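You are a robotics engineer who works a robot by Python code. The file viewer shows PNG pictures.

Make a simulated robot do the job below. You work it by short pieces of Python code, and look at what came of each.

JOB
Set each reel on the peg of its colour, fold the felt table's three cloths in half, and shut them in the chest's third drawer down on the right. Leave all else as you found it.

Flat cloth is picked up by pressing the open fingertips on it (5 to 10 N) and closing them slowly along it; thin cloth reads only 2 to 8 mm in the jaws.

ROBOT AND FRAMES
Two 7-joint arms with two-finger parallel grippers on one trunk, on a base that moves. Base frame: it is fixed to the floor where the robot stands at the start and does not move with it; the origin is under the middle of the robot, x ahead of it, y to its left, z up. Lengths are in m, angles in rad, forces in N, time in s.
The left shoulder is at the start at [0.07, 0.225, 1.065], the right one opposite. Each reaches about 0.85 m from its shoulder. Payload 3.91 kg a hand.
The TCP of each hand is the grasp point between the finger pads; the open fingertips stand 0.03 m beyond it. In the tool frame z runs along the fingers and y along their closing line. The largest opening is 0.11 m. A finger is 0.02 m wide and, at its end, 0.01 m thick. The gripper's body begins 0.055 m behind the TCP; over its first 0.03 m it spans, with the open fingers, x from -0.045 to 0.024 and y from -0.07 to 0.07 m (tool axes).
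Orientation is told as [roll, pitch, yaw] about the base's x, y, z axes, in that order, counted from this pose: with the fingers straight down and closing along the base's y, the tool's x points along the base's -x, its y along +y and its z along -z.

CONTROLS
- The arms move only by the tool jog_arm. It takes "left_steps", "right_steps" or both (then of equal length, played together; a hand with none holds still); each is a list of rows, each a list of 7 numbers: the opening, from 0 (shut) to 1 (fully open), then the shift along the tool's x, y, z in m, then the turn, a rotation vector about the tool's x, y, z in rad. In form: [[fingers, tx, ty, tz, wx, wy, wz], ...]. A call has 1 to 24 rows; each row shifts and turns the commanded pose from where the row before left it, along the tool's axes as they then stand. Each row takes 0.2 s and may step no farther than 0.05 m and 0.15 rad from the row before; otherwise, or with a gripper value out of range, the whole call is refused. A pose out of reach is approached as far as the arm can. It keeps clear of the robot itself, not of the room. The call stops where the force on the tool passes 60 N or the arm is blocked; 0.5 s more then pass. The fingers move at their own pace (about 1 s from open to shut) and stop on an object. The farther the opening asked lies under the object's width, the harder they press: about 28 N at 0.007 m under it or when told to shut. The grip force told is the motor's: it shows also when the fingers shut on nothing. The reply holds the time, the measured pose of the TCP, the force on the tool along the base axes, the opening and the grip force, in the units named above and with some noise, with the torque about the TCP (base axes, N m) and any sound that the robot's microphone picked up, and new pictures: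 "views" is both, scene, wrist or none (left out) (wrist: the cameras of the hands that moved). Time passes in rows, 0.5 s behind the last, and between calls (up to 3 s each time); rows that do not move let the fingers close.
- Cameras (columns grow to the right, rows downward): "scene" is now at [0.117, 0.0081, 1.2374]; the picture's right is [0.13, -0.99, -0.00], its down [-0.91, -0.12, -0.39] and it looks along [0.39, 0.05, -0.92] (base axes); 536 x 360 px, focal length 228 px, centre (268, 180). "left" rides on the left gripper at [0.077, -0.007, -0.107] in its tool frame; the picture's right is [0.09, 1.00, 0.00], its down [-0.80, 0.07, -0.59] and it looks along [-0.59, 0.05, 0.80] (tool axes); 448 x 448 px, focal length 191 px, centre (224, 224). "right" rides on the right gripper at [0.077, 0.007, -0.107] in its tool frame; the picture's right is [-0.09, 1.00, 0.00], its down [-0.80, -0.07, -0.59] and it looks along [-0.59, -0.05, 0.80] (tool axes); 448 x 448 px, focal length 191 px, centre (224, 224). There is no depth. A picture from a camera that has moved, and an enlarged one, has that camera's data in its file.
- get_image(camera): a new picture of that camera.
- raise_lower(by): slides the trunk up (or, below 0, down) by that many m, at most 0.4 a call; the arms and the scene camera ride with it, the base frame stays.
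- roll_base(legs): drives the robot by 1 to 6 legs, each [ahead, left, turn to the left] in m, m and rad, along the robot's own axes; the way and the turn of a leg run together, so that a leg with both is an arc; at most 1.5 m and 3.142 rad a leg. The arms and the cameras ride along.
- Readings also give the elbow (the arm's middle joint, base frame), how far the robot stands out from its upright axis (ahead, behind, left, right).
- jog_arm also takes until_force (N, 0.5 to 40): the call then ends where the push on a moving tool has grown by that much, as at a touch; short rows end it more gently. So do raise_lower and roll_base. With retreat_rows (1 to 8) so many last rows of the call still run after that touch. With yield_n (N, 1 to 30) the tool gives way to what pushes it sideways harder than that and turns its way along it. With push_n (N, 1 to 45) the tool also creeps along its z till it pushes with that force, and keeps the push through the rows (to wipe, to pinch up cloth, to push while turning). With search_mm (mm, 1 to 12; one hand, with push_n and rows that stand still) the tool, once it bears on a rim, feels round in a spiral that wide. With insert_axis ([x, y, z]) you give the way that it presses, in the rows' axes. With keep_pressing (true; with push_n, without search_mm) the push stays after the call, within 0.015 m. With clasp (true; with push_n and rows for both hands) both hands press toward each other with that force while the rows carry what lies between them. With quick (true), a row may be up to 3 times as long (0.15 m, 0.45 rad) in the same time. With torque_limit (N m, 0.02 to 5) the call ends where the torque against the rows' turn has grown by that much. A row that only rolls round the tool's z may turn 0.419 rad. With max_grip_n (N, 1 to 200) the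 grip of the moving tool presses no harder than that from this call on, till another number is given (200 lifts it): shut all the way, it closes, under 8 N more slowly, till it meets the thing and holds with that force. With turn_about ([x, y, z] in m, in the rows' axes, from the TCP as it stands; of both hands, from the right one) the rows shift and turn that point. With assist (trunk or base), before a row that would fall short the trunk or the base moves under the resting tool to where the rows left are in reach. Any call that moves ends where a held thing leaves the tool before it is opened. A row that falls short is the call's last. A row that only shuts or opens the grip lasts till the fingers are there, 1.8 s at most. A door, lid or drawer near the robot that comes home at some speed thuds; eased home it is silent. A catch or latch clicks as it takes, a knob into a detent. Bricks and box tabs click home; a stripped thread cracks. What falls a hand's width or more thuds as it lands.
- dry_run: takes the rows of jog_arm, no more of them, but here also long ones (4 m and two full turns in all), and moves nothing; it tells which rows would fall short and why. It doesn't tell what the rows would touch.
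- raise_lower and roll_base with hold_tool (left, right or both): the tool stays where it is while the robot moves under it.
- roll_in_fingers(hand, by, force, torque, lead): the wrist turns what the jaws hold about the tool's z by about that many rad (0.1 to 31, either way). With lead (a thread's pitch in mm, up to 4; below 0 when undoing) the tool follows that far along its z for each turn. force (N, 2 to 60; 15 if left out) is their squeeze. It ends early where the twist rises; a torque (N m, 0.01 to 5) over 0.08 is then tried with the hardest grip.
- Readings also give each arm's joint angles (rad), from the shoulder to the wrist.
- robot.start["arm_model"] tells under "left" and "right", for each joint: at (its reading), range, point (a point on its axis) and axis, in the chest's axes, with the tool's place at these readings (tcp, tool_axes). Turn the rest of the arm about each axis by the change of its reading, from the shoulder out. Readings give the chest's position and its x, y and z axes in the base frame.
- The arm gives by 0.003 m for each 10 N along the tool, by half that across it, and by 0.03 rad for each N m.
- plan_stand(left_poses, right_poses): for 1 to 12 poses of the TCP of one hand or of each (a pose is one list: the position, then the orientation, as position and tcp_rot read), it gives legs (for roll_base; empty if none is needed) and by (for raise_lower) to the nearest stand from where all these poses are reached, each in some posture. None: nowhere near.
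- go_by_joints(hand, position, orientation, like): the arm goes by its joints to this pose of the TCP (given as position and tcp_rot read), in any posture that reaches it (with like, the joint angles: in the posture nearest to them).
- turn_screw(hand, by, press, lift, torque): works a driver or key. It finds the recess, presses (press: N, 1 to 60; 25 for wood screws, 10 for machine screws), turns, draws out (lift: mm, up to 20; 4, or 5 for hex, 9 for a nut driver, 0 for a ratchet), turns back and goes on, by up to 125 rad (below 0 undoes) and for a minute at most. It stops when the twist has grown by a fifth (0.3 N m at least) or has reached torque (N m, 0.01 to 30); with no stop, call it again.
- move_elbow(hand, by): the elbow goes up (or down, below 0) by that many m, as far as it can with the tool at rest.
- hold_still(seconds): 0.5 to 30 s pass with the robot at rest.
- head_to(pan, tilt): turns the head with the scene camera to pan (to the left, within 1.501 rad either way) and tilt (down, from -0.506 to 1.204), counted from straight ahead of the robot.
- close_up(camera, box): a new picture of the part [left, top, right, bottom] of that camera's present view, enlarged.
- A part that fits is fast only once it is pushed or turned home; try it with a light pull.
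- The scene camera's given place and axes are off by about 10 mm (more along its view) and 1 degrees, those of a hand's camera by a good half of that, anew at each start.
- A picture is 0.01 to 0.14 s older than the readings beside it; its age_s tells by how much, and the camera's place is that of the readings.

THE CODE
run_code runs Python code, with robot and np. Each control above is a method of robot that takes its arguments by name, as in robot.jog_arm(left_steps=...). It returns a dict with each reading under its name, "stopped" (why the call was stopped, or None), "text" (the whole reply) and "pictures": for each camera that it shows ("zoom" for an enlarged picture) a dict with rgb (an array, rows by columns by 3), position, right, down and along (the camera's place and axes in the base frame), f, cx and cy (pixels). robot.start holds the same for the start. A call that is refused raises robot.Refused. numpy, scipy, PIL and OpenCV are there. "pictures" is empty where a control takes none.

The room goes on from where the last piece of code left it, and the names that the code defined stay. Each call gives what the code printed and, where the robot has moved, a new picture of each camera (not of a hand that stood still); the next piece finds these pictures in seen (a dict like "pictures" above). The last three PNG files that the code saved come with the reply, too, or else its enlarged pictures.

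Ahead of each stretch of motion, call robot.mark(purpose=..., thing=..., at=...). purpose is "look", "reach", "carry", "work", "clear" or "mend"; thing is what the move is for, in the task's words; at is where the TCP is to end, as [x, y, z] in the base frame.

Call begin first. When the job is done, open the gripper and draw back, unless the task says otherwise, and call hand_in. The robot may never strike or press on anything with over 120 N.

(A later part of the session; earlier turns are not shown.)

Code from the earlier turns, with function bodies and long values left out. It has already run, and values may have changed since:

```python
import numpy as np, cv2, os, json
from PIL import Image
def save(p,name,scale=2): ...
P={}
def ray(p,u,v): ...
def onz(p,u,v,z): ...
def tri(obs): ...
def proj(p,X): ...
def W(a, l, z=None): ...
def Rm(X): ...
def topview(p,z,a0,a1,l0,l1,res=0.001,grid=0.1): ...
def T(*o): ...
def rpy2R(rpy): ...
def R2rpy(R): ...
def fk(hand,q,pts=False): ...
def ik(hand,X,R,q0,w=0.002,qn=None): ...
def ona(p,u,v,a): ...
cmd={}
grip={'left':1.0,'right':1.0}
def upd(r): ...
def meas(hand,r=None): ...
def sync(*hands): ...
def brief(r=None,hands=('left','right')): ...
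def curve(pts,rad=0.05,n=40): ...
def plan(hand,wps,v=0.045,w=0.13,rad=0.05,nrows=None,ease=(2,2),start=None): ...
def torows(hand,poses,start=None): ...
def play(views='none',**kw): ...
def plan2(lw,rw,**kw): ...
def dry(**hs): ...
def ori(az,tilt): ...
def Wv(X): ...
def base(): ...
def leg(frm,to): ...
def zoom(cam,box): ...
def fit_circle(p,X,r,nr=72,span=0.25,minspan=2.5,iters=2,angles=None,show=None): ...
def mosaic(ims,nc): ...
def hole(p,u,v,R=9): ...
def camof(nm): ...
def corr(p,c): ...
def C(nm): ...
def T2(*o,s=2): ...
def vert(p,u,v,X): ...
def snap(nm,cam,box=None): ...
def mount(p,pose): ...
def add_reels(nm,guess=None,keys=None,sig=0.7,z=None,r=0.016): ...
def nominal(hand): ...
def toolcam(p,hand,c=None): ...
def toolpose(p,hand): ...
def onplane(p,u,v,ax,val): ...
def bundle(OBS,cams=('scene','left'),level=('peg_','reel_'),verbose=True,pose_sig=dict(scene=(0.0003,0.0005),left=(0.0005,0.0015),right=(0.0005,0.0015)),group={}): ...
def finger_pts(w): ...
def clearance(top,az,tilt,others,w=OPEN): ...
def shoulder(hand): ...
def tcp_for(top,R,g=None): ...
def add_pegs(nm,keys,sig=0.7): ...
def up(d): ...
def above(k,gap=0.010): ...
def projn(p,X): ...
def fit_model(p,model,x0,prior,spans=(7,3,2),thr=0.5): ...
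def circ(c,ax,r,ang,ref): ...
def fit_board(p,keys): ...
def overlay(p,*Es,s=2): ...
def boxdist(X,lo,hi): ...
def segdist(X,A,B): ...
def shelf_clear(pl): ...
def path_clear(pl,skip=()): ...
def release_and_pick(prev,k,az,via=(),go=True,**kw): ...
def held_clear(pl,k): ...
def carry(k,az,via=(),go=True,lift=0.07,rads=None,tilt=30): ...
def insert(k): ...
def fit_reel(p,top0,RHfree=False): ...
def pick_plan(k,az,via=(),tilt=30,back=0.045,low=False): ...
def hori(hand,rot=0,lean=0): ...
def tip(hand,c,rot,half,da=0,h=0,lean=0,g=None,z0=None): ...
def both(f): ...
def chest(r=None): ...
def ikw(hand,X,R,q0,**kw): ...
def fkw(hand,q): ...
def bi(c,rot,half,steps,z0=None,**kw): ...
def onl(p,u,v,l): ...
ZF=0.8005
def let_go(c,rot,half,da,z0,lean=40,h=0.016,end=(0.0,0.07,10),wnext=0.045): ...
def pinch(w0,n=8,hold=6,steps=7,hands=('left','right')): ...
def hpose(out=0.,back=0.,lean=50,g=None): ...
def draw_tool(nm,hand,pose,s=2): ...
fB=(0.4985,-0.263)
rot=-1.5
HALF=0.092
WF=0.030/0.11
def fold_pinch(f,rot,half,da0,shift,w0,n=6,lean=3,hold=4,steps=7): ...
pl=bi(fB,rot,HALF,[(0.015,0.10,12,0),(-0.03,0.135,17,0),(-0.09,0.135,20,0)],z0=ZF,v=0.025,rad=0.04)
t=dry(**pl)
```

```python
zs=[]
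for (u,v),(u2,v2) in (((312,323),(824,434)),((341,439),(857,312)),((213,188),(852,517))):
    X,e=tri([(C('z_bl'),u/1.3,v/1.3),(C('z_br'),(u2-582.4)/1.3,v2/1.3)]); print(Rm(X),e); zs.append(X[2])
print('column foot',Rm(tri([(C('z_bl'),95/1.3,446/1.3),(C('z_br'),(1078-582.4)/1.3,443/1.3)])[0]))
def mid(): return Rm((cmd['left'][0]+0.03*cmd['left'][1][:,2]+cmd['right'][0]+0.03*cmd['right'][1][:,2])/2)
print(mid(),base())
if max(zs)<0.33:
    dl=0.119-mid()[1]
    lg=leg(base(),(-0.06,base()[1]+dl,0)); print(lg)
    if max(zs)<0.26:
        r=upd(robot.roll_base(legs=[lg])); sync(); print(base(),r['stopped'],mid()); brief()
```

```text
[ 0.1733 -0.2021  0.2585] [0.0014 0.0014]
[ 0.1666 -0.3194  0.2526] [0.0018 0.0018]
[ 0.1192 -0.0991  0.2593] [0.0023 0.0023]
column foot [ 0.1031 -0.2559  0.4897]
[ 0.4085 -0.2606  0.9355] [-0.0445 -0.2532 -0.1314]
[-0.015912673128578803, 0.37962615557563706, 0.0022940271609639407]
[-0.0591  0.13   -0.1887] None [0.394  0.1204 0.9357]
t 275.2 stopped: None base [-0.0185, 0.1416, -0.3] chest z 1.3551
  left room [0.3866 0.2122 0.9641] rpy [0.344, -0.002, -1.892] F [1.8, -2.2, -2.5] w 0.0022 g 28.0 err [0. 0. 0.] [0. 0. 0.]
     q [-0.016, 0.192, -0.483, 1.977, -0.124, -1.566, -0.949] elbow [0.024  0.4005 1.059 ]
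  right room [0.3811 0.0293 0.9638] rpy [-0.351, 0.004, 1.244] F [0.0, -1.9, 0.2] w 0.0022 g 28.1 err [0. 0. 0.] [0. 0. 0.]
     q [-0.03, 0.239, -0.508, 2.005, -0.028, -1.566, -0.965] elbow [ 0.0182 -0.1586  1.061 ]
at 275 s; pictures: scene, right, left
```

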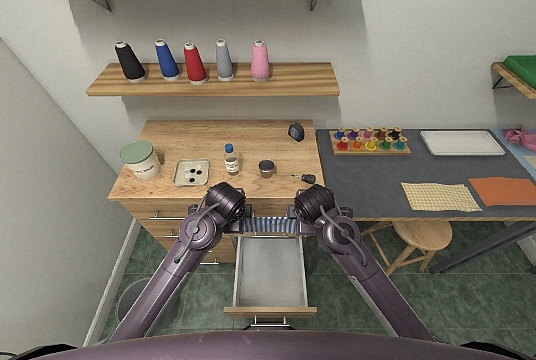

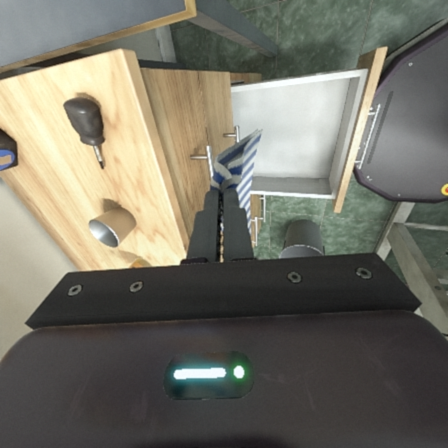

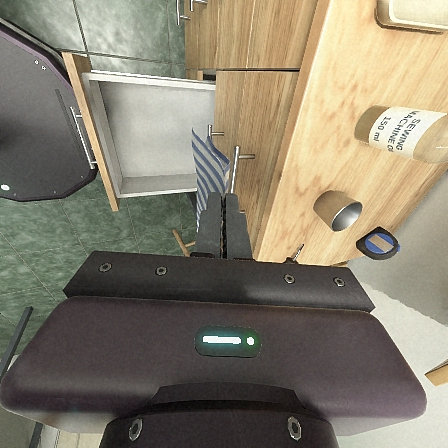

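```python
snap('z_d13','scene',[195,225,345,330]); snap('z_dl13','left',[55,45,225,215])
save(P['z_d13'],'a.png',2); save(P['z_dl13'],'b.png',2)
```

```text
at 275 s; pictures: a.png, b.png
```

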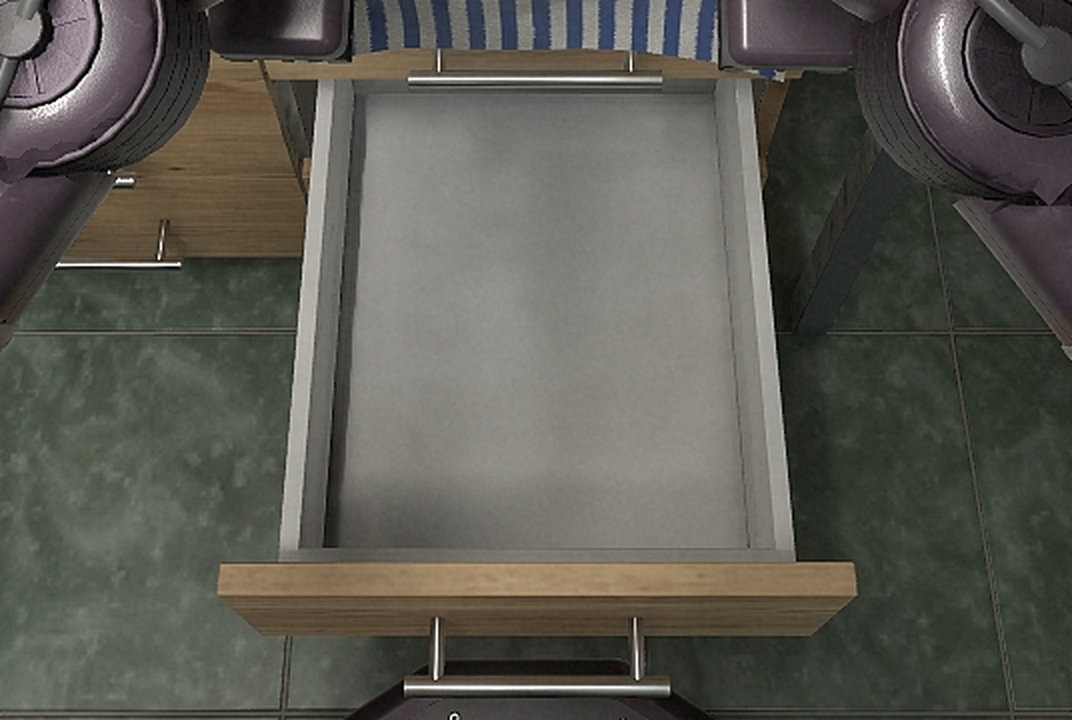

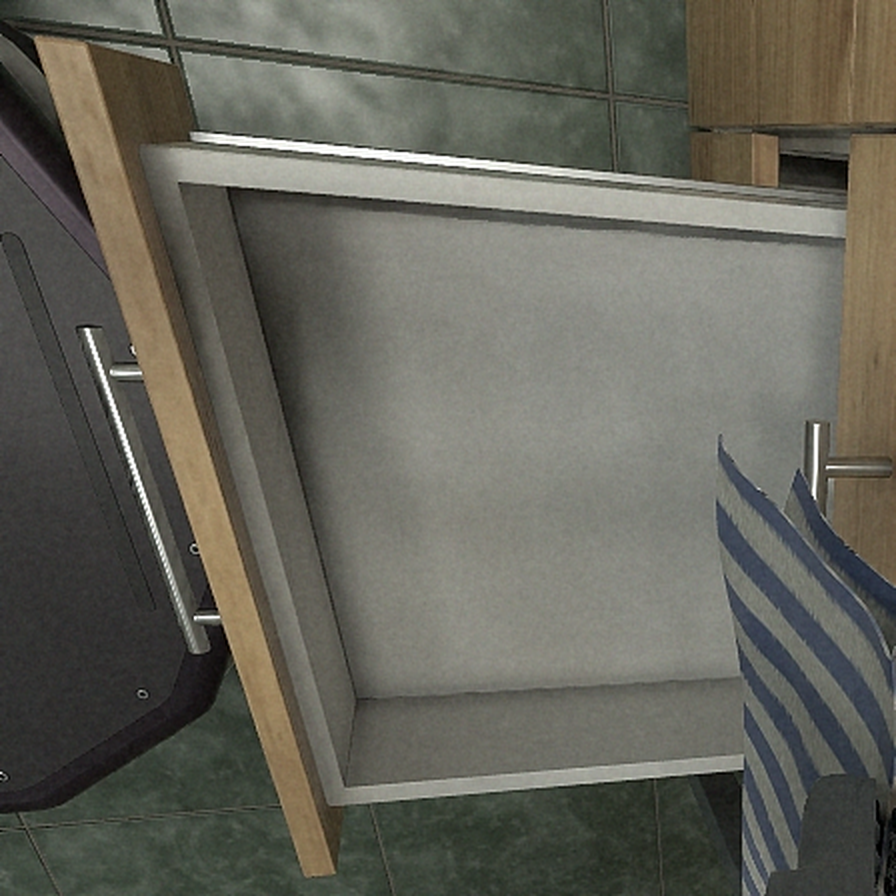

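```python
print('inner top FL',T2(('z_d13',299,548),('z_dl13',179,182),('z_d11',210,657)))
print('inner top FR',T2(('z_d13',776,548),('z_dl13',345,787),('z_d11',789,660)))
print('floor BL',T2(('z_d13',355,94),('z_d11',449,198)))
print('floor FR',onl(C('z_dl13'),357/2,699/2,-0.031),'floor BR',onl(C('z_d13'),714/2,94/2,-0.031))
print('panel top',T2(('z_d13',219,563),('z_dl13',86,42),('z_d11',85,672)))
print('handle ends',T2(('z_d13',405,686),('z_dl13',89,329)),T2(('z_d13',670,686),('z_dl13',199,651)))
r=upd(robot.raise_lower(by=-0.40)); sync(); brief(); print(mid())
```

```text
inner top FL (array([0.2382, 0.2692, 0.4404]), array([0.0007, 0.0006, 0.0003]))
inner top FR (array([ 0.2353, -0.0303,  0.4398]), array([0.0006, 0.0005, 0.0002]))
floor BL (array([0.5895, 0.2653, 0.3155]), array([0.0001, 0.0001]))
floor FR [ 0.2362 -0.031   0.3082] floor BR [ 0.5845 -0.031   0.32  ]
panel top (array([0.2254, 0.3128, 0.4705]), array([0.0008, 0.0007, 0.0002]))
handle ends (array([0.1693, 0.2038, 0.3778]), array([0.0008, 0.0008])) (array([0.1678, 0.0364, 0.3779]), array([0.0005, 0.0005]))
t 280.9 stopped: None base [-0.0185, 0.1416, -0.3] chest z 0.9551
  left room [0.3864 0.2114 0.5651] rpy [0.344, -0.002, -1.894] F [1.4, -0.4, 0.2] w 0.0022 g 28.2 err [0. 0. 0.] [0. 0. 0.]
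     q [-0.014, 0.188, -0.482, 1.977, -0.124, -1.567, -0.953] elbow [0.0242 0.3995 0.659 ]
  right room [0.3808 0.0293 0.5648] rpy [-0.351, 0.004, 1.244] F [2.3, -2.0, 1.3] w 0.0022 g 27.5 err [0. 0. 0.] [0. 0. 0.]
     q [-0.026, 0.236, -0.504, 2.005, -0.038, -1.567, -0.956] elbow [ 0.0191 -0.1583  0.661 ]
[0.3938 0.12   0.5367]
at 281 s; pictures: scene, right, left
```

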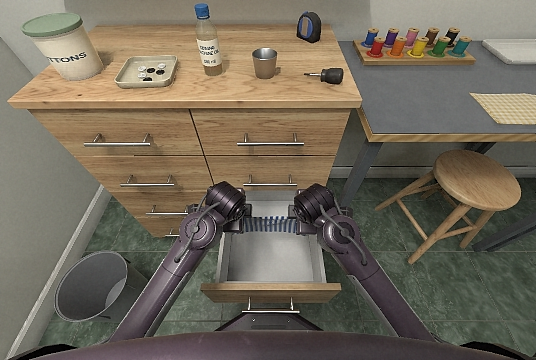

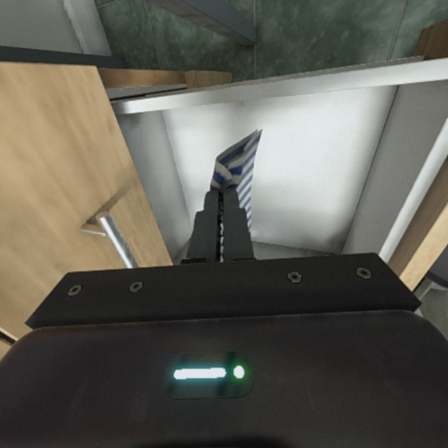

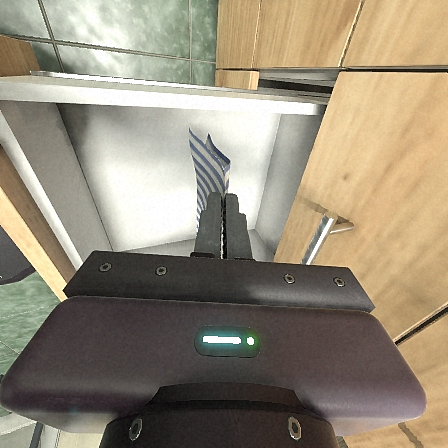

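```python
def boxpts(lo,hi,n=(3,7,7)):
    g=np.array(np.meshgrid(*[np.linspace(a,b,k) for a,b,k in zip(lo,hi,n)])).reshape(3,-1).T
    return g[np.any((np.isclose(g,lo))|(np.isclose(g,hi)),axis=1)]
def handpts(hand):
    tc=toolcam(P['l0'],hand); o=tc['position']; B=np.array([tc['right'],tc['down'],tc['along']]).T
    parts={'body':boxpts((-0.024,-0.060,-0.115),(0.024,0.060,-0.055),(4,9,13)),'bump':boxpts((-0.045,-0.02,-0.09),(-0.024,0.02,-0.055),(2,3,3)),
           'cam':boxpts((-0.014,-0.014,-0.022),(0.014,0.014,0.002),(5,5,5))@B.T+o,
           'neck':np.array([[0.04*np.cos(t),0.04*np.sin(t),z] for t in np.linspace(0,6.28,16) for z in np.linspace(-0.225,-0.115,12)]),
           'finger':boxpts((-0.01,-0.03,-0.055),(0.01,0.03,0.0),(2,2,5))}
    return parts
HP={h:handpts(h) for h in ('left','right')}
def obstacles(out):
    f=0.531-out
    return {'wallL':((f+0.018,0.268,0.28),(f+0.40,0.282,0.440)),'wallR':((f+0.018,-0.044,0.28),(f+0.40,-0.031,0.440)),'wallF':((f+0.018,-0.044,0.28),(f+0.032,0.282,0.440)),
            'panel':((f,-0.075,0.279),(f+0.019,0.313,0.471)),'front2':((0.531,-0.09,0.472),(0.96,0.72,0.82)),'top':((0.519,-0.09,0.815),(0.96,0.74,0.846)),
            'h2':((0.486,0.034,0.560),(0.531,0.203,0.573)),'h1':((0.486,0.034,0.735),(0.531,0.203,0.748))}
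def clear2(pl,out=0.325):
    best={}
    for h,ps in pl.items():
        for X,R,g in ps:
            for pn,pts in HP[h].items():
                Q=Rm((pts@R.T+X).T).T
                for on,(lo,hi) in obstacles(out).items():
                    d=np.linalg.norm(np.maximum(np.maximum(np.array(lo)-Q,Q-np.array(hi)),0),axis=1).min()
                    if d<best.get((pn,on),1): best[(pn,on)]=d
    return sorted([(round(float(d),3),k) for k,d in best.items()])[:4]
ZD=0.3145; cD=(0.0,0.119); rotD=-0.55
def drawer_steps(a0=0.478,a1=0.352,dz=0.,hend=0.022):
    return [(0.43,0.165+dz,28,0),(a0,0.124+dz,34,0),(a0-0.022,0.098+dz,30,0),(a0-0.07,0.058+dz,22,0),(a1+0.018,hend+0.006+dz,16,0),(a1,hend+dz,14,0)]
cD=(0.0,0.1185+0.4*np.radians(0.55))
st=drawer_steps(); pl1=bi(cD,rotD,HALF,st[:2],z0=ZD,v=0.02,rad=0.03); pl=bi(cD,rotD,HALF,st,z0=ZD,v=0.016,rad=0.025)
print(clear2(pl),dry(**pl))
```

```text
[(0.018, ('body', 'h2')), (0.02, ('cam', 'wallR')), (0.025, ('body', 'wallF')), (0.028, ('cam', 'wallL'))] every row is in reach
at 281 s; pictures: scene
```

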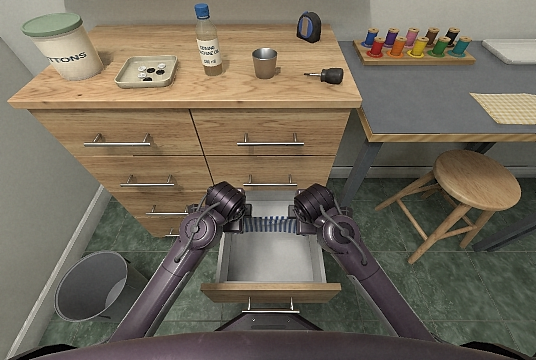

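```python
st=drawer_steps(a0=0.478,a1=0.348,hend=0.02)
robot.mark(purpose='carry',thing='striped cloth',at=list(tip('left',cD,rotD,HALF,*st[-1],z0=ZD)[0]))
pl1=bi(cD,rotD,HALF,st[:2],z0=ZD,v=0.022,rad=0.03); print(clear2(pl1))
r=play(**pl1); brief()
snap('z_a','scene',[205,170,335,290]); snap('z_b','left',[134,70,314,250]); snap('z_c','right',[134,70,314,250])
save(P['z_a'],'a.png',1.5); save(mosaic([P['z_b']['rgb'],P['z_c']['rgb']],2),'b.png',1.3)
```

```text
[(0.014, ('body', 'h2')), (0.044, ('finger', 'front2')), (0.045, ('finger', 'h2')), (0.048, ('finger', 'wallL'))]
t 283.1 stopped: None base [-0.0185, 0.1416, -0.3] chest z 0.955
  left room [0.4618 0.2098 0.4626] rpy [0.592, 0.002, -1.876] F [-0.6, -0.6, -0.7] w 0.0022 g 27.6 err [-0.3 -0.  -0.8] [0.002 0.001 0.001]
     q [0.215, 0.358, -0.817, 1.56, 0.093, -1.042, -0.782] elbow [0.0848 0.4442 0.679 ]
  right room [0.4602 0.0255 0.4618] rpy [-0.593, -0.004, 1.265] F [1.3, 1.1, 0.6] w 0.0022 g 28.3 err [-0.3 -0.4 -1.6] [ 0.004 -0.001  0.001]
     q [0.147, 0.342, -0.726, 1.58, 0.12, -1.021, -0.881] elbow [ 0.0652 -0.1861  0.673 ]
  > left joints allow a turn about the tool's z of: [4.363, -1.745]
  > right joints allow a turn about the tool's z of: [1.571, -4.363]
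at 283 s; pictures: scene, right, left, a.png, b.png
```

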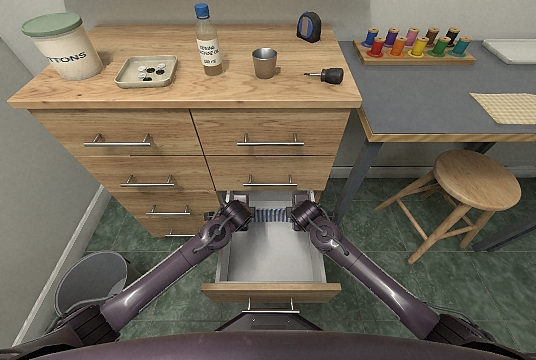

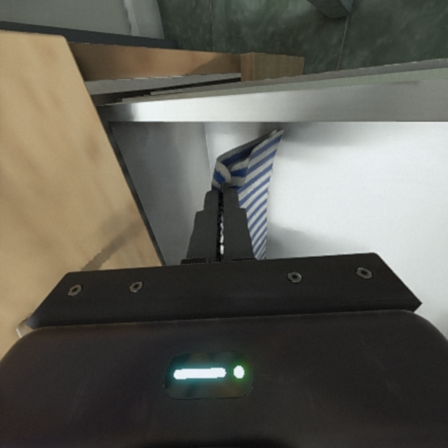

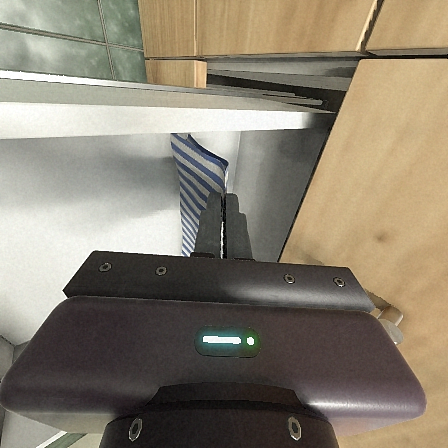

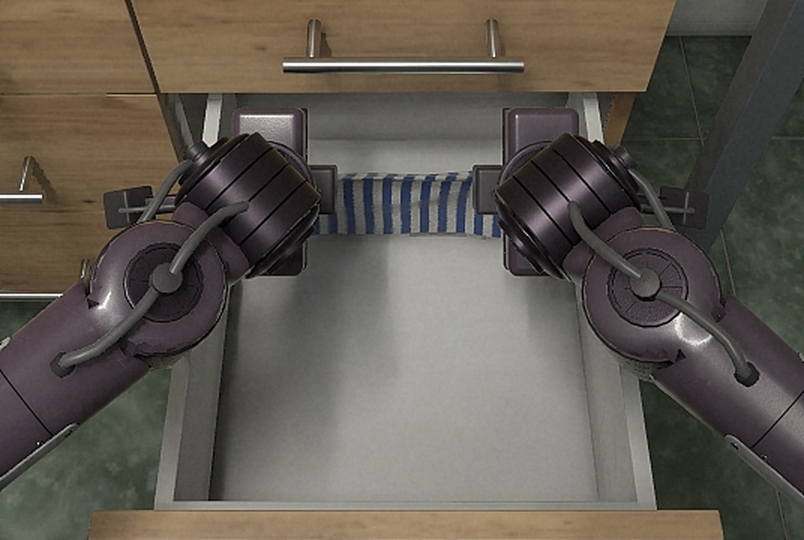

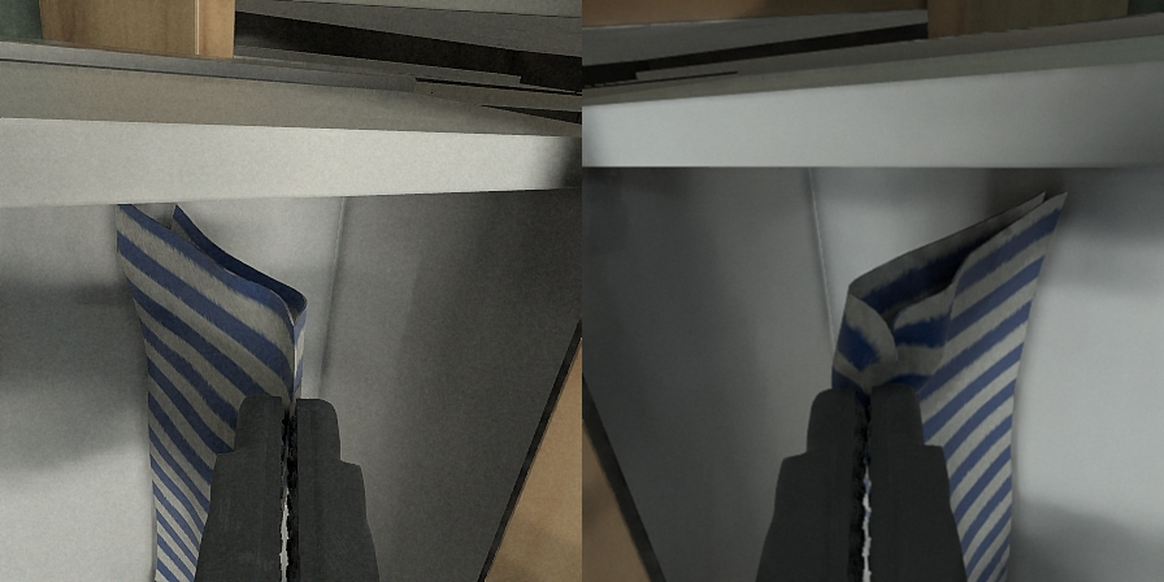

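```python
pl2=bi(cD,rotD,HALF,st[2:],z0=ZD,v=0.016,rad=0.025); print(clear2(pl2))
r=play(**pl2); brief()
snap('z_a','scene',[205,170,335,290]); snap('z_b','left',[134,110,364,300]); snap('z_c','right',[84,110,314,300])
save(P['z_a'],'a.png',1.5); save(mosaic([P['z_b']['rgb'],P['z_c']['rgb']],2),'b.png',1.3)
```

```text
[(0.018, ('body', 'h2')), (0.019, ('cam', 'wallR')), (0.02, ('body', 'wallF')), (0.026, ('cam', 'wallL'))]
t 286.9 stopped: None base [-0.0185, 0.1416, -0.3] chest z 0.955
  left room [0.3428 0.2112 0.363 ] rpy [0.246, -0.002, -1.878] F [0.4, -1.5, -0.8] w 0.0022 g 28.5 err [ 1.2 -0.3 -0.6] [-0.002 -0.001 -0.001]
     q [0.002, 0.281, -0.691, 1.478, -0.12, -1.105, -0.733] elbow [0.0274 0.4235 0.663 ]
  right room [0.3405 0.0274 0.3629] rpy [-0.248, 0.002, 1.269] F [0.7, -0.4, 0.3] w 0.0022 g 27.9 err [ 0.7  0.2 -0.7] [-0.003 -0.003  0.005]
     q [-0.049, 0.269, -0.628, 1.501, -0.07, -1.103, -0.831] elbow [ 0.011 -0.166  0.662]
  > left joints allow a turn about the tool's z of: [4.363, -1.571]
  > right joints allow a turn about the tool's z of: [1.571, -4.363]
at 287 s; pictures: scene, right, left, a.png, b.png
```

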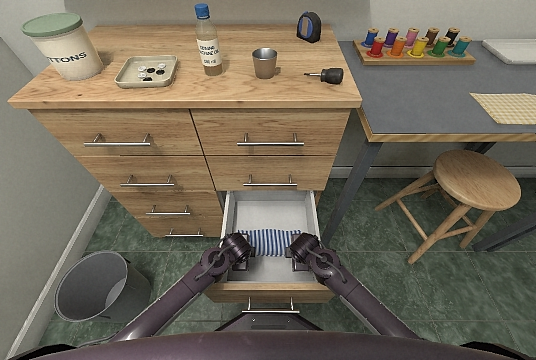

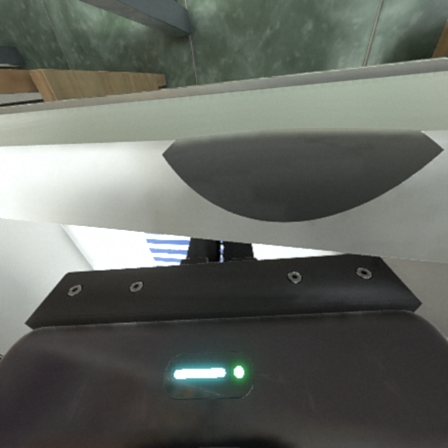

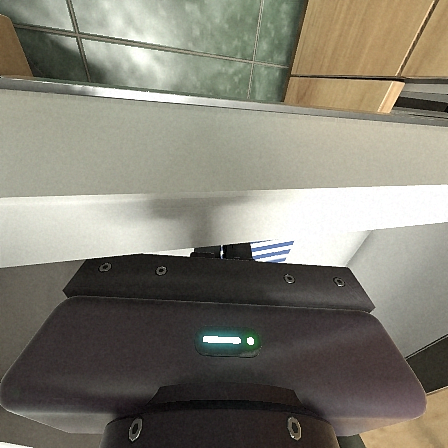

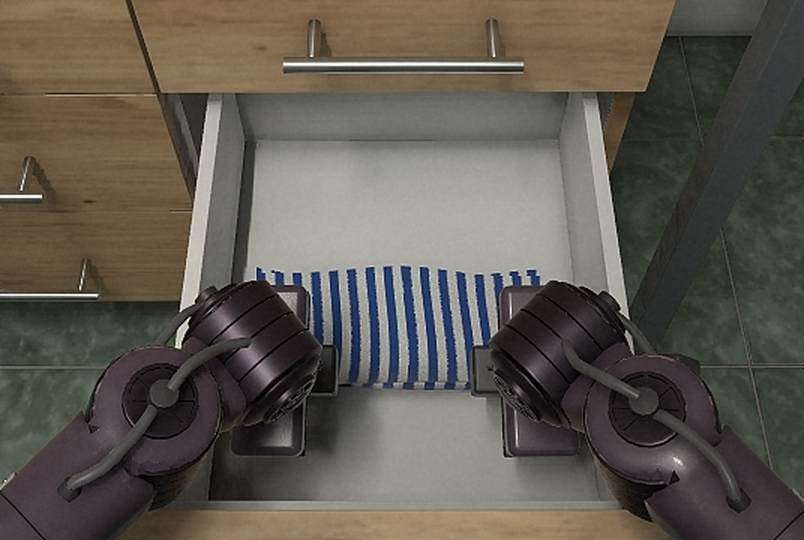

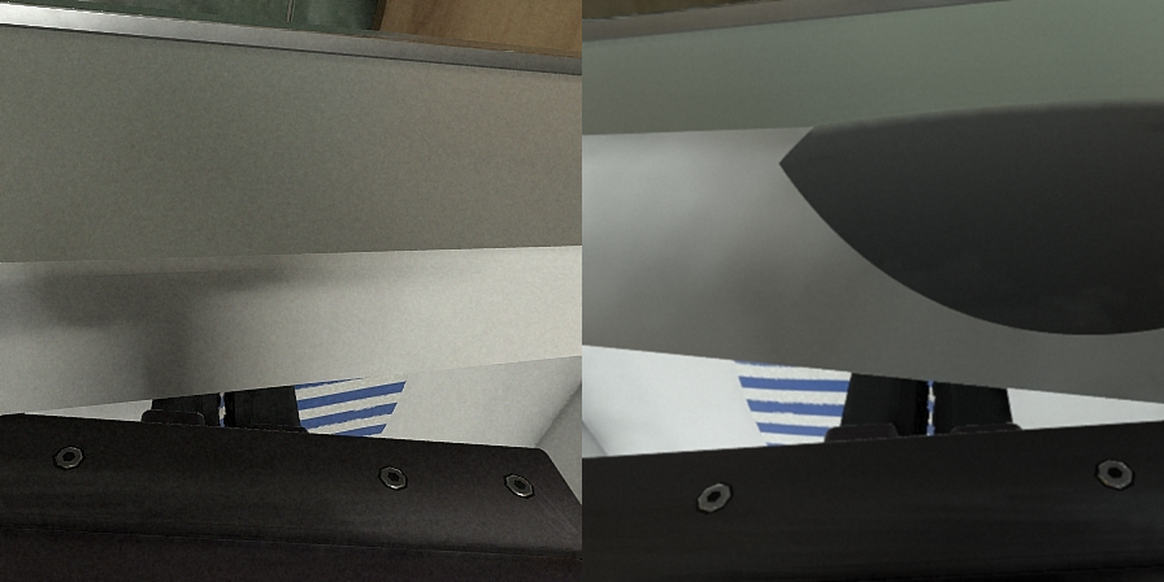

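```python
def drawer_release(st,half,name):
    a1,h,lean,_=st[-1]; g=WF
    robot.mark(purpose='clear',thing=name,at=list(tip('left',cD,rotD,half,a1+0.02,0.17,lean,z0=ZD)[0]))
    play(**{k:[tip(k,cD,rotD,half,a1-0.003,h,lean,g,ZD)] for k in ('left','right')})
    pl=bi(cD,rotD,half,[(a1-0.005,h+0.05,lean,g),(a1+0.03,0.17,lean,g)],z0=ZD,v=0.03,rad=0.03); print(clear2(pl))
    r=play(**pl); brief()
drawer_release(st,HALF,'striped cloth')
snap('z_a','scene',[205,170,335,290]); snap('z_b','left',[134,110,364,300]); snap('z_c','right',[84,110,314,300])
save(P['z_a'],'a.png',1.5); save(mosaic([P['z_b']['rgb'],P['z_c']['rgb']],2),'b.png',1.3)
```

```text
[(0.019, ('body', 'wallF')), (0.025, ('body', 'panel')), (0.025, ('cam', 'wallR')), (0.032, ('body', 'wallL'))]
t 289.8 stopped: stopped in row 4 (left hand): the arm was blocked (forearm on something outside); the commanded pose is now the measured one base [-0.0201, 0.1397, -0.3] chest z 0.9549
  left room [0.3564 0.2006 0.4035] rpy [0.248, -0.004, -1.88] F [0.7, 0.3, 0.2] w 0.03 g 0.0 err [0. 0. 0.] [0. 0. 0.]
     q [-0.002, 0.253, -0.641, 1.58, -0.145, -1.22, -0.759] elbow [0.0288 0.4156 0.662 ]
  right room [0.3391 0.0254 0.4049] rpy [-0.246, 0.0, 1.262] F [0.1, -1.6, 0.6] w 0.03 g 0.1 err [0. 0. 0.] [0. 0. 0.]
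     q [-0.089, 0.288, -0.585, 1.658, -0.113, -1.218, -0.815] elbow [ 0.0004 -0.1724  0.664 ]
  > left joints allow a turn about the tool's z of: [4.363, -1.92]
  > right joints allow a turn about the tool's z of: [1.92, -4.363]
  > the left forearm leant on something, up to 66 N
  > hardest press of base, trunk or arm so far: 65 N
  > stops so far: 1
  > stopped in row 4 (left hand): the arm was blocked (forearm on something outside); the commanded pose is now the measured one
at 290 s; hardest press of base, trunk or arm so far: 65 N; pictures: scene, right, left, a.png, b.png
```

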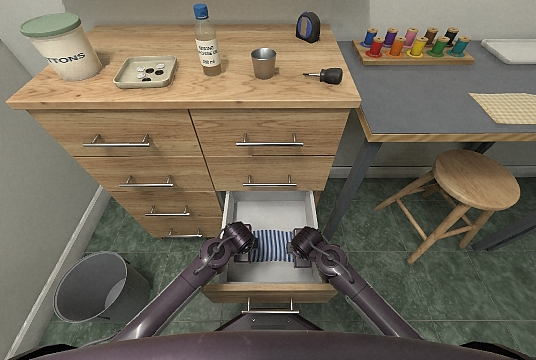

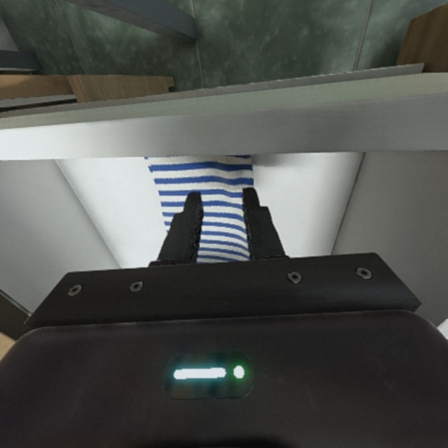

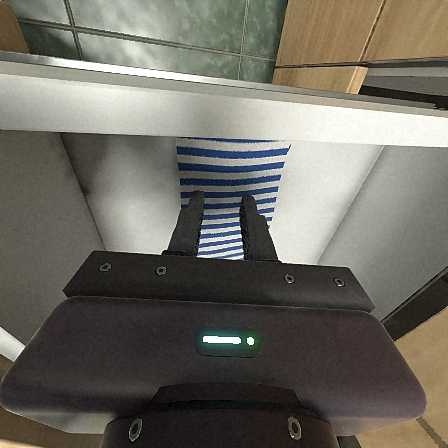

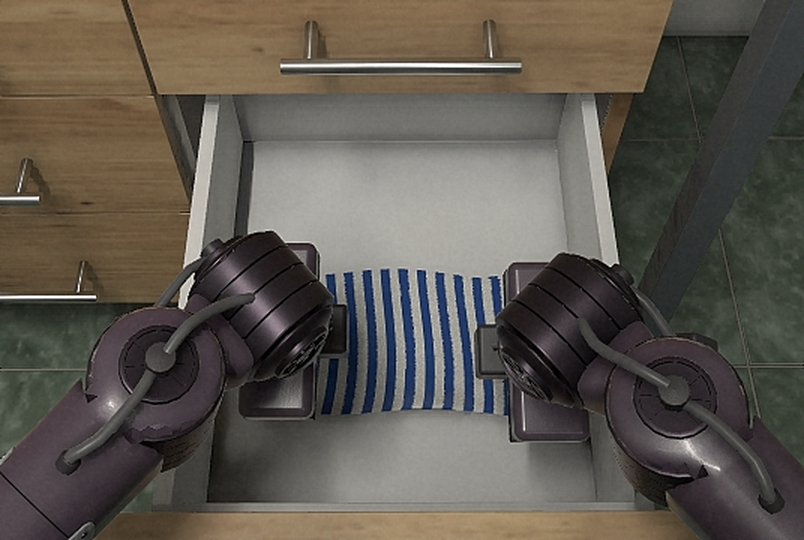

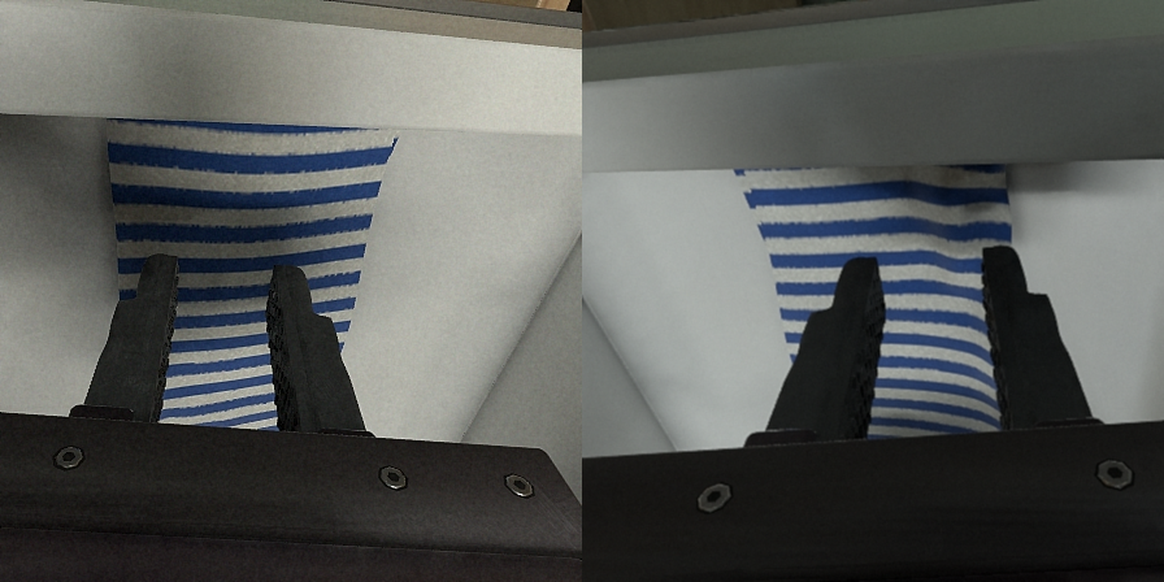

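```python
robot.mark(purpose='mend',thing='what the left forearm touched',at=list(cmd['left'][0]))
r=upd(robot.head_to(pan=1.35,tilt=0.85)); P['s14']=r['pictures']['scene']; save(P['s14'],'a.png',2)
print('elbow px',2*proj(C('s14'),r['left_elbow']))
```

```text
elbow px [508.6118 512.3167]
at 292 s; hardest press of base, trunk or arm so far: 65 N; pictures: scene, a.png
```

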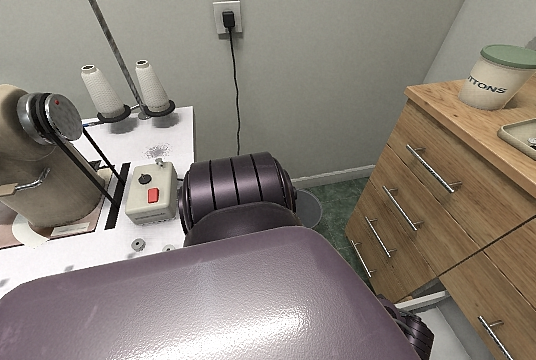

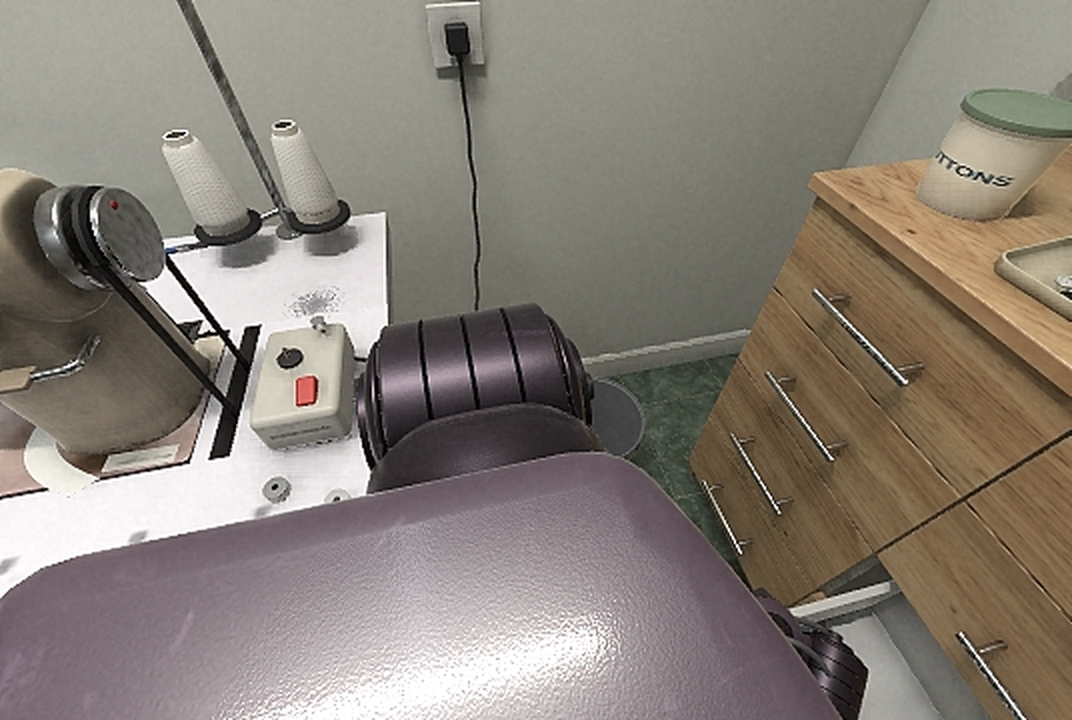

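```python
p=C('s14'); print(base(),Rm(p['position']))
print('wall foot',Rm(onz(p,740/2,352/2,0)))
for z in (0.72,0.76,0.80):
    print(z,[np.round(Rm(onz(p,u/2,v/2,z))[:2],3).tolist() for u,v in ((386,212),(389,322),(165,238),(277,490),(338,497),(300,445),(0,575),(360,490))])
print('s0 black',[np.round(Rm(onz(C('s0'),u/2,v/2,z)),3).tolist() for u,v in ((55,425),) for z in (0.5,0.76)])
snap('z_sew','scene',[100,90,230,260]); save(P['z_sew'],'a.png',2)
im=[P[k]['rgb'] for k in ('r1','r2','z_br')]; save(mosaic(im,3),'b.png',1)
```

```text
[-0.0599  0.1276 -0.1887] [0.0132 0.2066 1.1514]
wall foot [0.9257 1.0656 0.    ]
0.72 [[-0.079, 0.981], [-0.08, 0.692], [-0.439, 0.987], [-0.197, 0.469], [-0.136, 0.446], [-0.179, 0.518], [-0.428, 0.441], [-0.115, 0.449]]
0.76 [[-0.07, 0.909], [-0.072, 0.647], [-0.397, 0.915], [-0.177, 0.444], [-0.122, 0.424], [-0.161, 0.489], [-0.387, 0.419], [-0.103, 0.426]]
0.8 [[-0.062, 0.837], [-0.063, 0.602], [-0.355, 0.843], [-0.158, 0.42], [-0.108, 0.402], [-0.144, 0.46], [-0.346, 0.398], [-0.091, 0.404]]
s0 black [[-0.043, 0.854, 0.5], [0.009, 0.567, 0.76]]
at 292 s; hardest press of base, trunk or arm so far: 65 N; pictures: a.png, b.png
```

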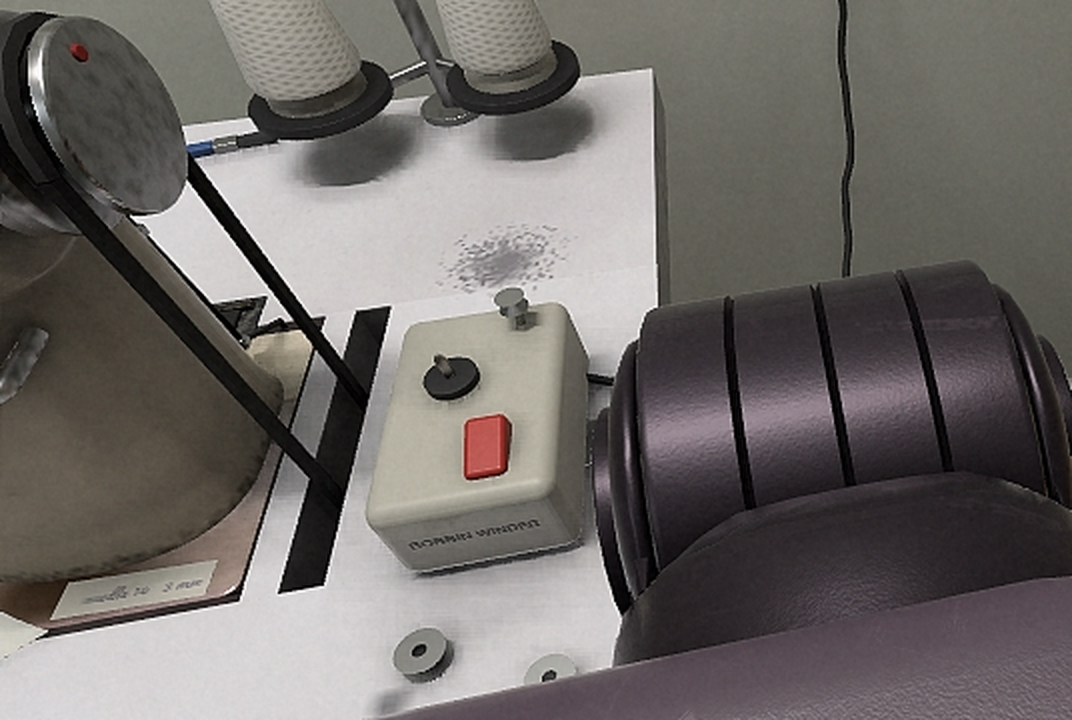

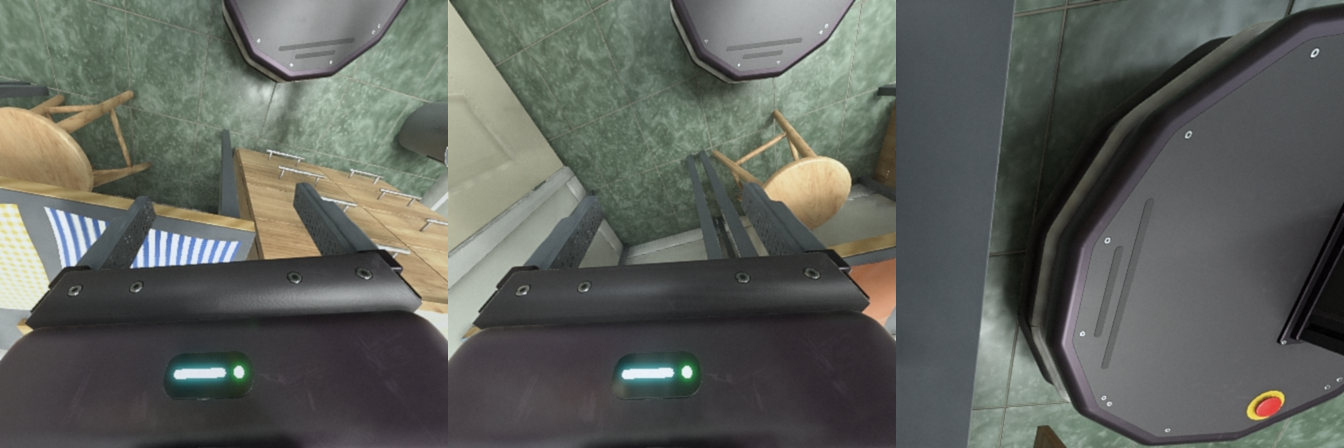

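```python
def fakecam(hand,Xroom,rpy):
    tc=toolcam(P['l0'],hand); R=rpy2R(rpy); X=W(*Xroom); q=dict(tc)
    q.update(position=X+R@tc['position'],right=R@tc['right'],down=R@tc['down'],along=R@tc['along']); return q
c275=fakecam('right',(0.3811,0.0293,0.9638),(-0.351,0.004,1.244)); c271=fakecam('right',(0.3959,-0.3516,0.9641),(-0.351,0.004,1.243)); c263=fakecam('right',(0.5006,-0.3546,0.8499),(-0.054,0.002,1.251))
for u,v in ((398,202),(412,205),(385,245),(400,228),(448,290),(303,222)): print((u,v),Rm(onz(c275,u,v,0.0)),Rm(onz(c275,u,v,0.05)))
print(Rm(onz(c271,387,244,0)),Rm(onz(c263,351,236,0)))
print(sorted(os.listdir('.'))[-60:])
```

```text
(398, 202) [-0.1335  0.5116  0.    ] [-0.1114  0.4853  0.05  ]
(412, 205) [-0.1925  0.5234  0.    ] [-0.1676  0.4966  0.05  ]
(385, 245) [-0.1665  0.7921  0.    ] [-0.1429  0.7526  0.05  ]
(400, 228) [-0.193  0.665  0.   ] [-0.1681  0.6315  0.05  ]
(448, 290) [-0.5561  1.0698  0.    ] [-0.514   1.0172  0.05  ]
(303, 222) [0.2852 0.6905 0.    ] [0.2876 0.6558 0.05  ]
[-0.1577  0.403   0.    ] [-0.1692  0.4172  0.    ]
['.link', '.mark', '.new', '.shown', 'a.png', 'b.png', 'black.png', 'blue.png', 'brown.png', 'c.png', 'green.png', 'now.json', 'orange.png', 'pics', 'printed.txt', 'purple.png', 'red.png', 'teal.png', 'yellow.png']
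at 292 s; hardest press of base, trunk or arm so far: 65 N; pictures: none, as the robot has not moved
```

```python
fs=sorted(os.listdir('pics')); print(len(fs)); print(fs[-70:])
```

```text
666
['318_scene.json', '318_scene.png', '319_left.json', '319_left.png', '319_right.json', '319_right.png', '319_scene.json', '319_scene.png', '320_zoom.json', '320_zoom.png', '321_zoom.json', '321_zoom.png', '323_left.json', '323_left.png', '323_right.json', '323_right.png', '323_scene.json', '323_scene.png', '325_left.json', '325_left.png', '325_right.json', '325_right.png', '325_scene.json', '325_scene.png', '327_zoom.json', '327_zoom.png', '328_zoom.json', '328_zoom.png', '329_zoom.json', '329_zoom.png', '330_left.json', '330_left.png', '330_right.json', '330_right.png', '330_scene.json', '330_scene.png', '332_zoom.json', '332_zoom.png', '333_zoom.json', '333_zoom.png', '334_zoom.json', '334_zoom.png', '335_left.json', '335_left.png', '335_right.json', '335_right.png', '335_scene.json', '335_scene.png', '338_zoom.json', '338_zoom.png', '339_zoom.json', '339_zoom.png', '340_zoom.json', '340_zoom.png', '341_left.json', '341_left.png', '341_right.json', '341_right.png', '341_scene.json', '341_scene.png', '342_scene.json', '342_scene.png', '343_left.json', '343_left.png', '343_right.json', '343_right.png', '343_scene.json', '343_scene.png', '344_zoom.json', '344_zoom.png']
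at 292 s; hardest press of base, trunk or arm so far: 65 N; pictures: none, as the robot has not moved
```

```python
rs=[f for f in fs if f.endswith('_right.png')]; print(rs[-14:])
print(open('pics/319_right.json').read())
ims=[np.array(Image.open('pics/'+f).convert('RGB'))[150:340,288:448] for f in rs[-11:-3]]
save(mosaic(ims,4),'a.png',2.2)
```

```text
['281_right.png', '285_right.png', '293_right.png', '300_right.png', '307_right.png', '309_right.png', '317_right.png', '319_right.png', '323_right.png', '325_right.png', '330_right.png', '335_right.png', '341_right.png', '343_right.png']
{"position": [0.307, -0.1429, 1.0623], "right": [-0.8585, 0.382, -0.3421], "down": [0.1275, 0.8053, 0.579], "along": [0.4967, 0.4535, -0.7401], "f": 190.6, "cx": 224.0, "cy": 224.0, "age_s": 0.044}
at 292 s; hardest press of base, trunk or arm so far: 65 N; pictures: a.png
```

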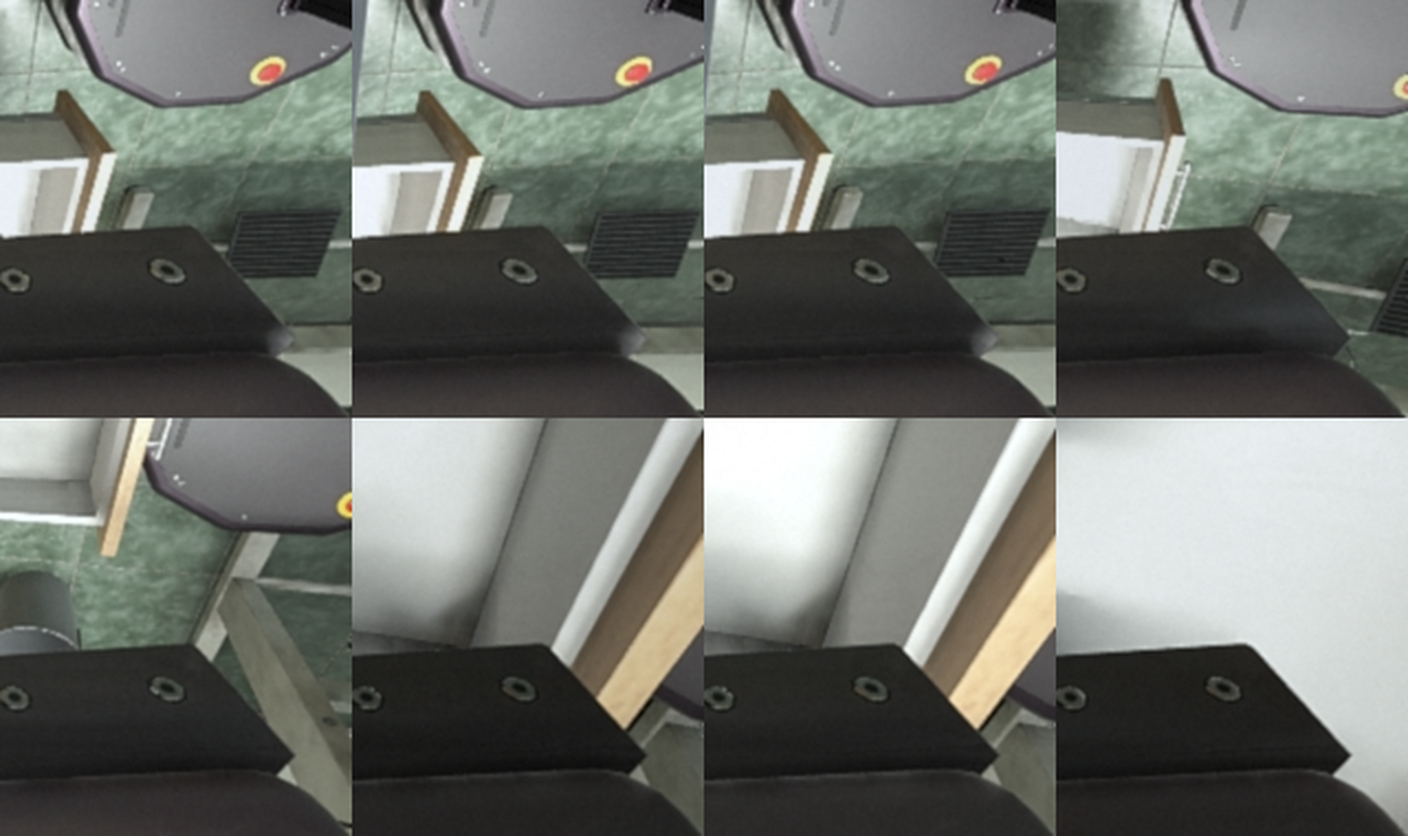

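```python
sync(); grip['left']=grip['right']=WF
robot.mark(purpose='clear',thing='striped cloth',at=list(W(0.40,0.205,0.83)))
pl=bi(cD,rotD,HALF-0.003,[(0.405,0.085,14,WF)],z0=ZD,v=0.015); print(clear2(pl),dry(**pl))
r=play(**pl); brief()
if not r['stopped'] and Rm(r['left_elbow'])[0]>0.035:
    r=upd(robot.head_to(pan=0.0,tilt=0.92))
    snap('z_a','scene',[205,170,335,290]); save(P['z_a'],'a.png',1.5)
    r=upd(robot.raise_lower(by=0.40)); sync(); brief()
```

```text
[(0.034, ('body', 'wallF')), (0.034, ('body', 'wallR')), (0.039, ('body', 'panel')), (0.042, ('body', 'wallL'))] every row is in reach
t 293.7 stopped: None base [-0.02, 0.1395, -0.3] chest z 0.9549
  left room [0.3988 0.2076 0.4283] rpy [0.248, -0.004, -1.88] F [0.1, 0.7, -1.4] w 0.03 g 0.1 err [ 0.3 -0.  -0.3] [-0.005 -0.002 -0.003]
     q [0.061, 0.187, -0.529, 1.546, -0.232, -1.278, -0.799] elbow [0.0479 0.3974 0.66  ]
  right room [0.3965 0.0295 0.4285] rpy [-0.246, 0.0, 1.262] F [0.7, -1.9, -1.7] w 0.03 g 0.1 err [-0.4  0.1 -0.1] [-0.001 -0.002 -0.002]
     q [0.035, 0.185, -0.497, 1.564, -0.195, -1.283, -0.852] elbow [ 0.0378 -0.1442  0.659 ]
  > left joints allow a turn about the tool's z of: [4.363, -1.92]
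  > right joints allow a turn about the tool's z of: [1.92, -4.363]
  > hardest press of base, trunk or arm so far: 65 N
  > stops so far: 1
t 300.9 stopped: None base [-0.02, 0.1395, -0.3] chest z 1.3554
  left room [0.3992 0.2078 0.8271] rpy [0.248, -0.004, -1.88] F [0.6, -0.8, -1.2] w 0.03 g 0.0 err [0. 0. 0.] [0. 0. 0.]
     q [0.061, 0.188, -0.532, 1.543, -0.23, -1.274, -0.798] elbow [0.0479 0.3974 1.061 ]
  right room [0.3964 0.0297 0.8279] rpy [-0.246, 0.0, 1.262] F [-0.1, -0.7, 0.2] w 0.03 g 0.0 err [0. 0. 0.] [0. 0. 0.]
     q [0.03, 0.185, -0.499, 1.566, -0.182, -1.281, -0.864] elbow [ 0.0356 -0.1439  1.06  ]
  > hardest press of base, trunk or arm so far: 65 N
  > stops so far: 1
at 301 s; hardest press of base, trunk or arm so far: 65 N; pictures: scene, right, left, a.png
```

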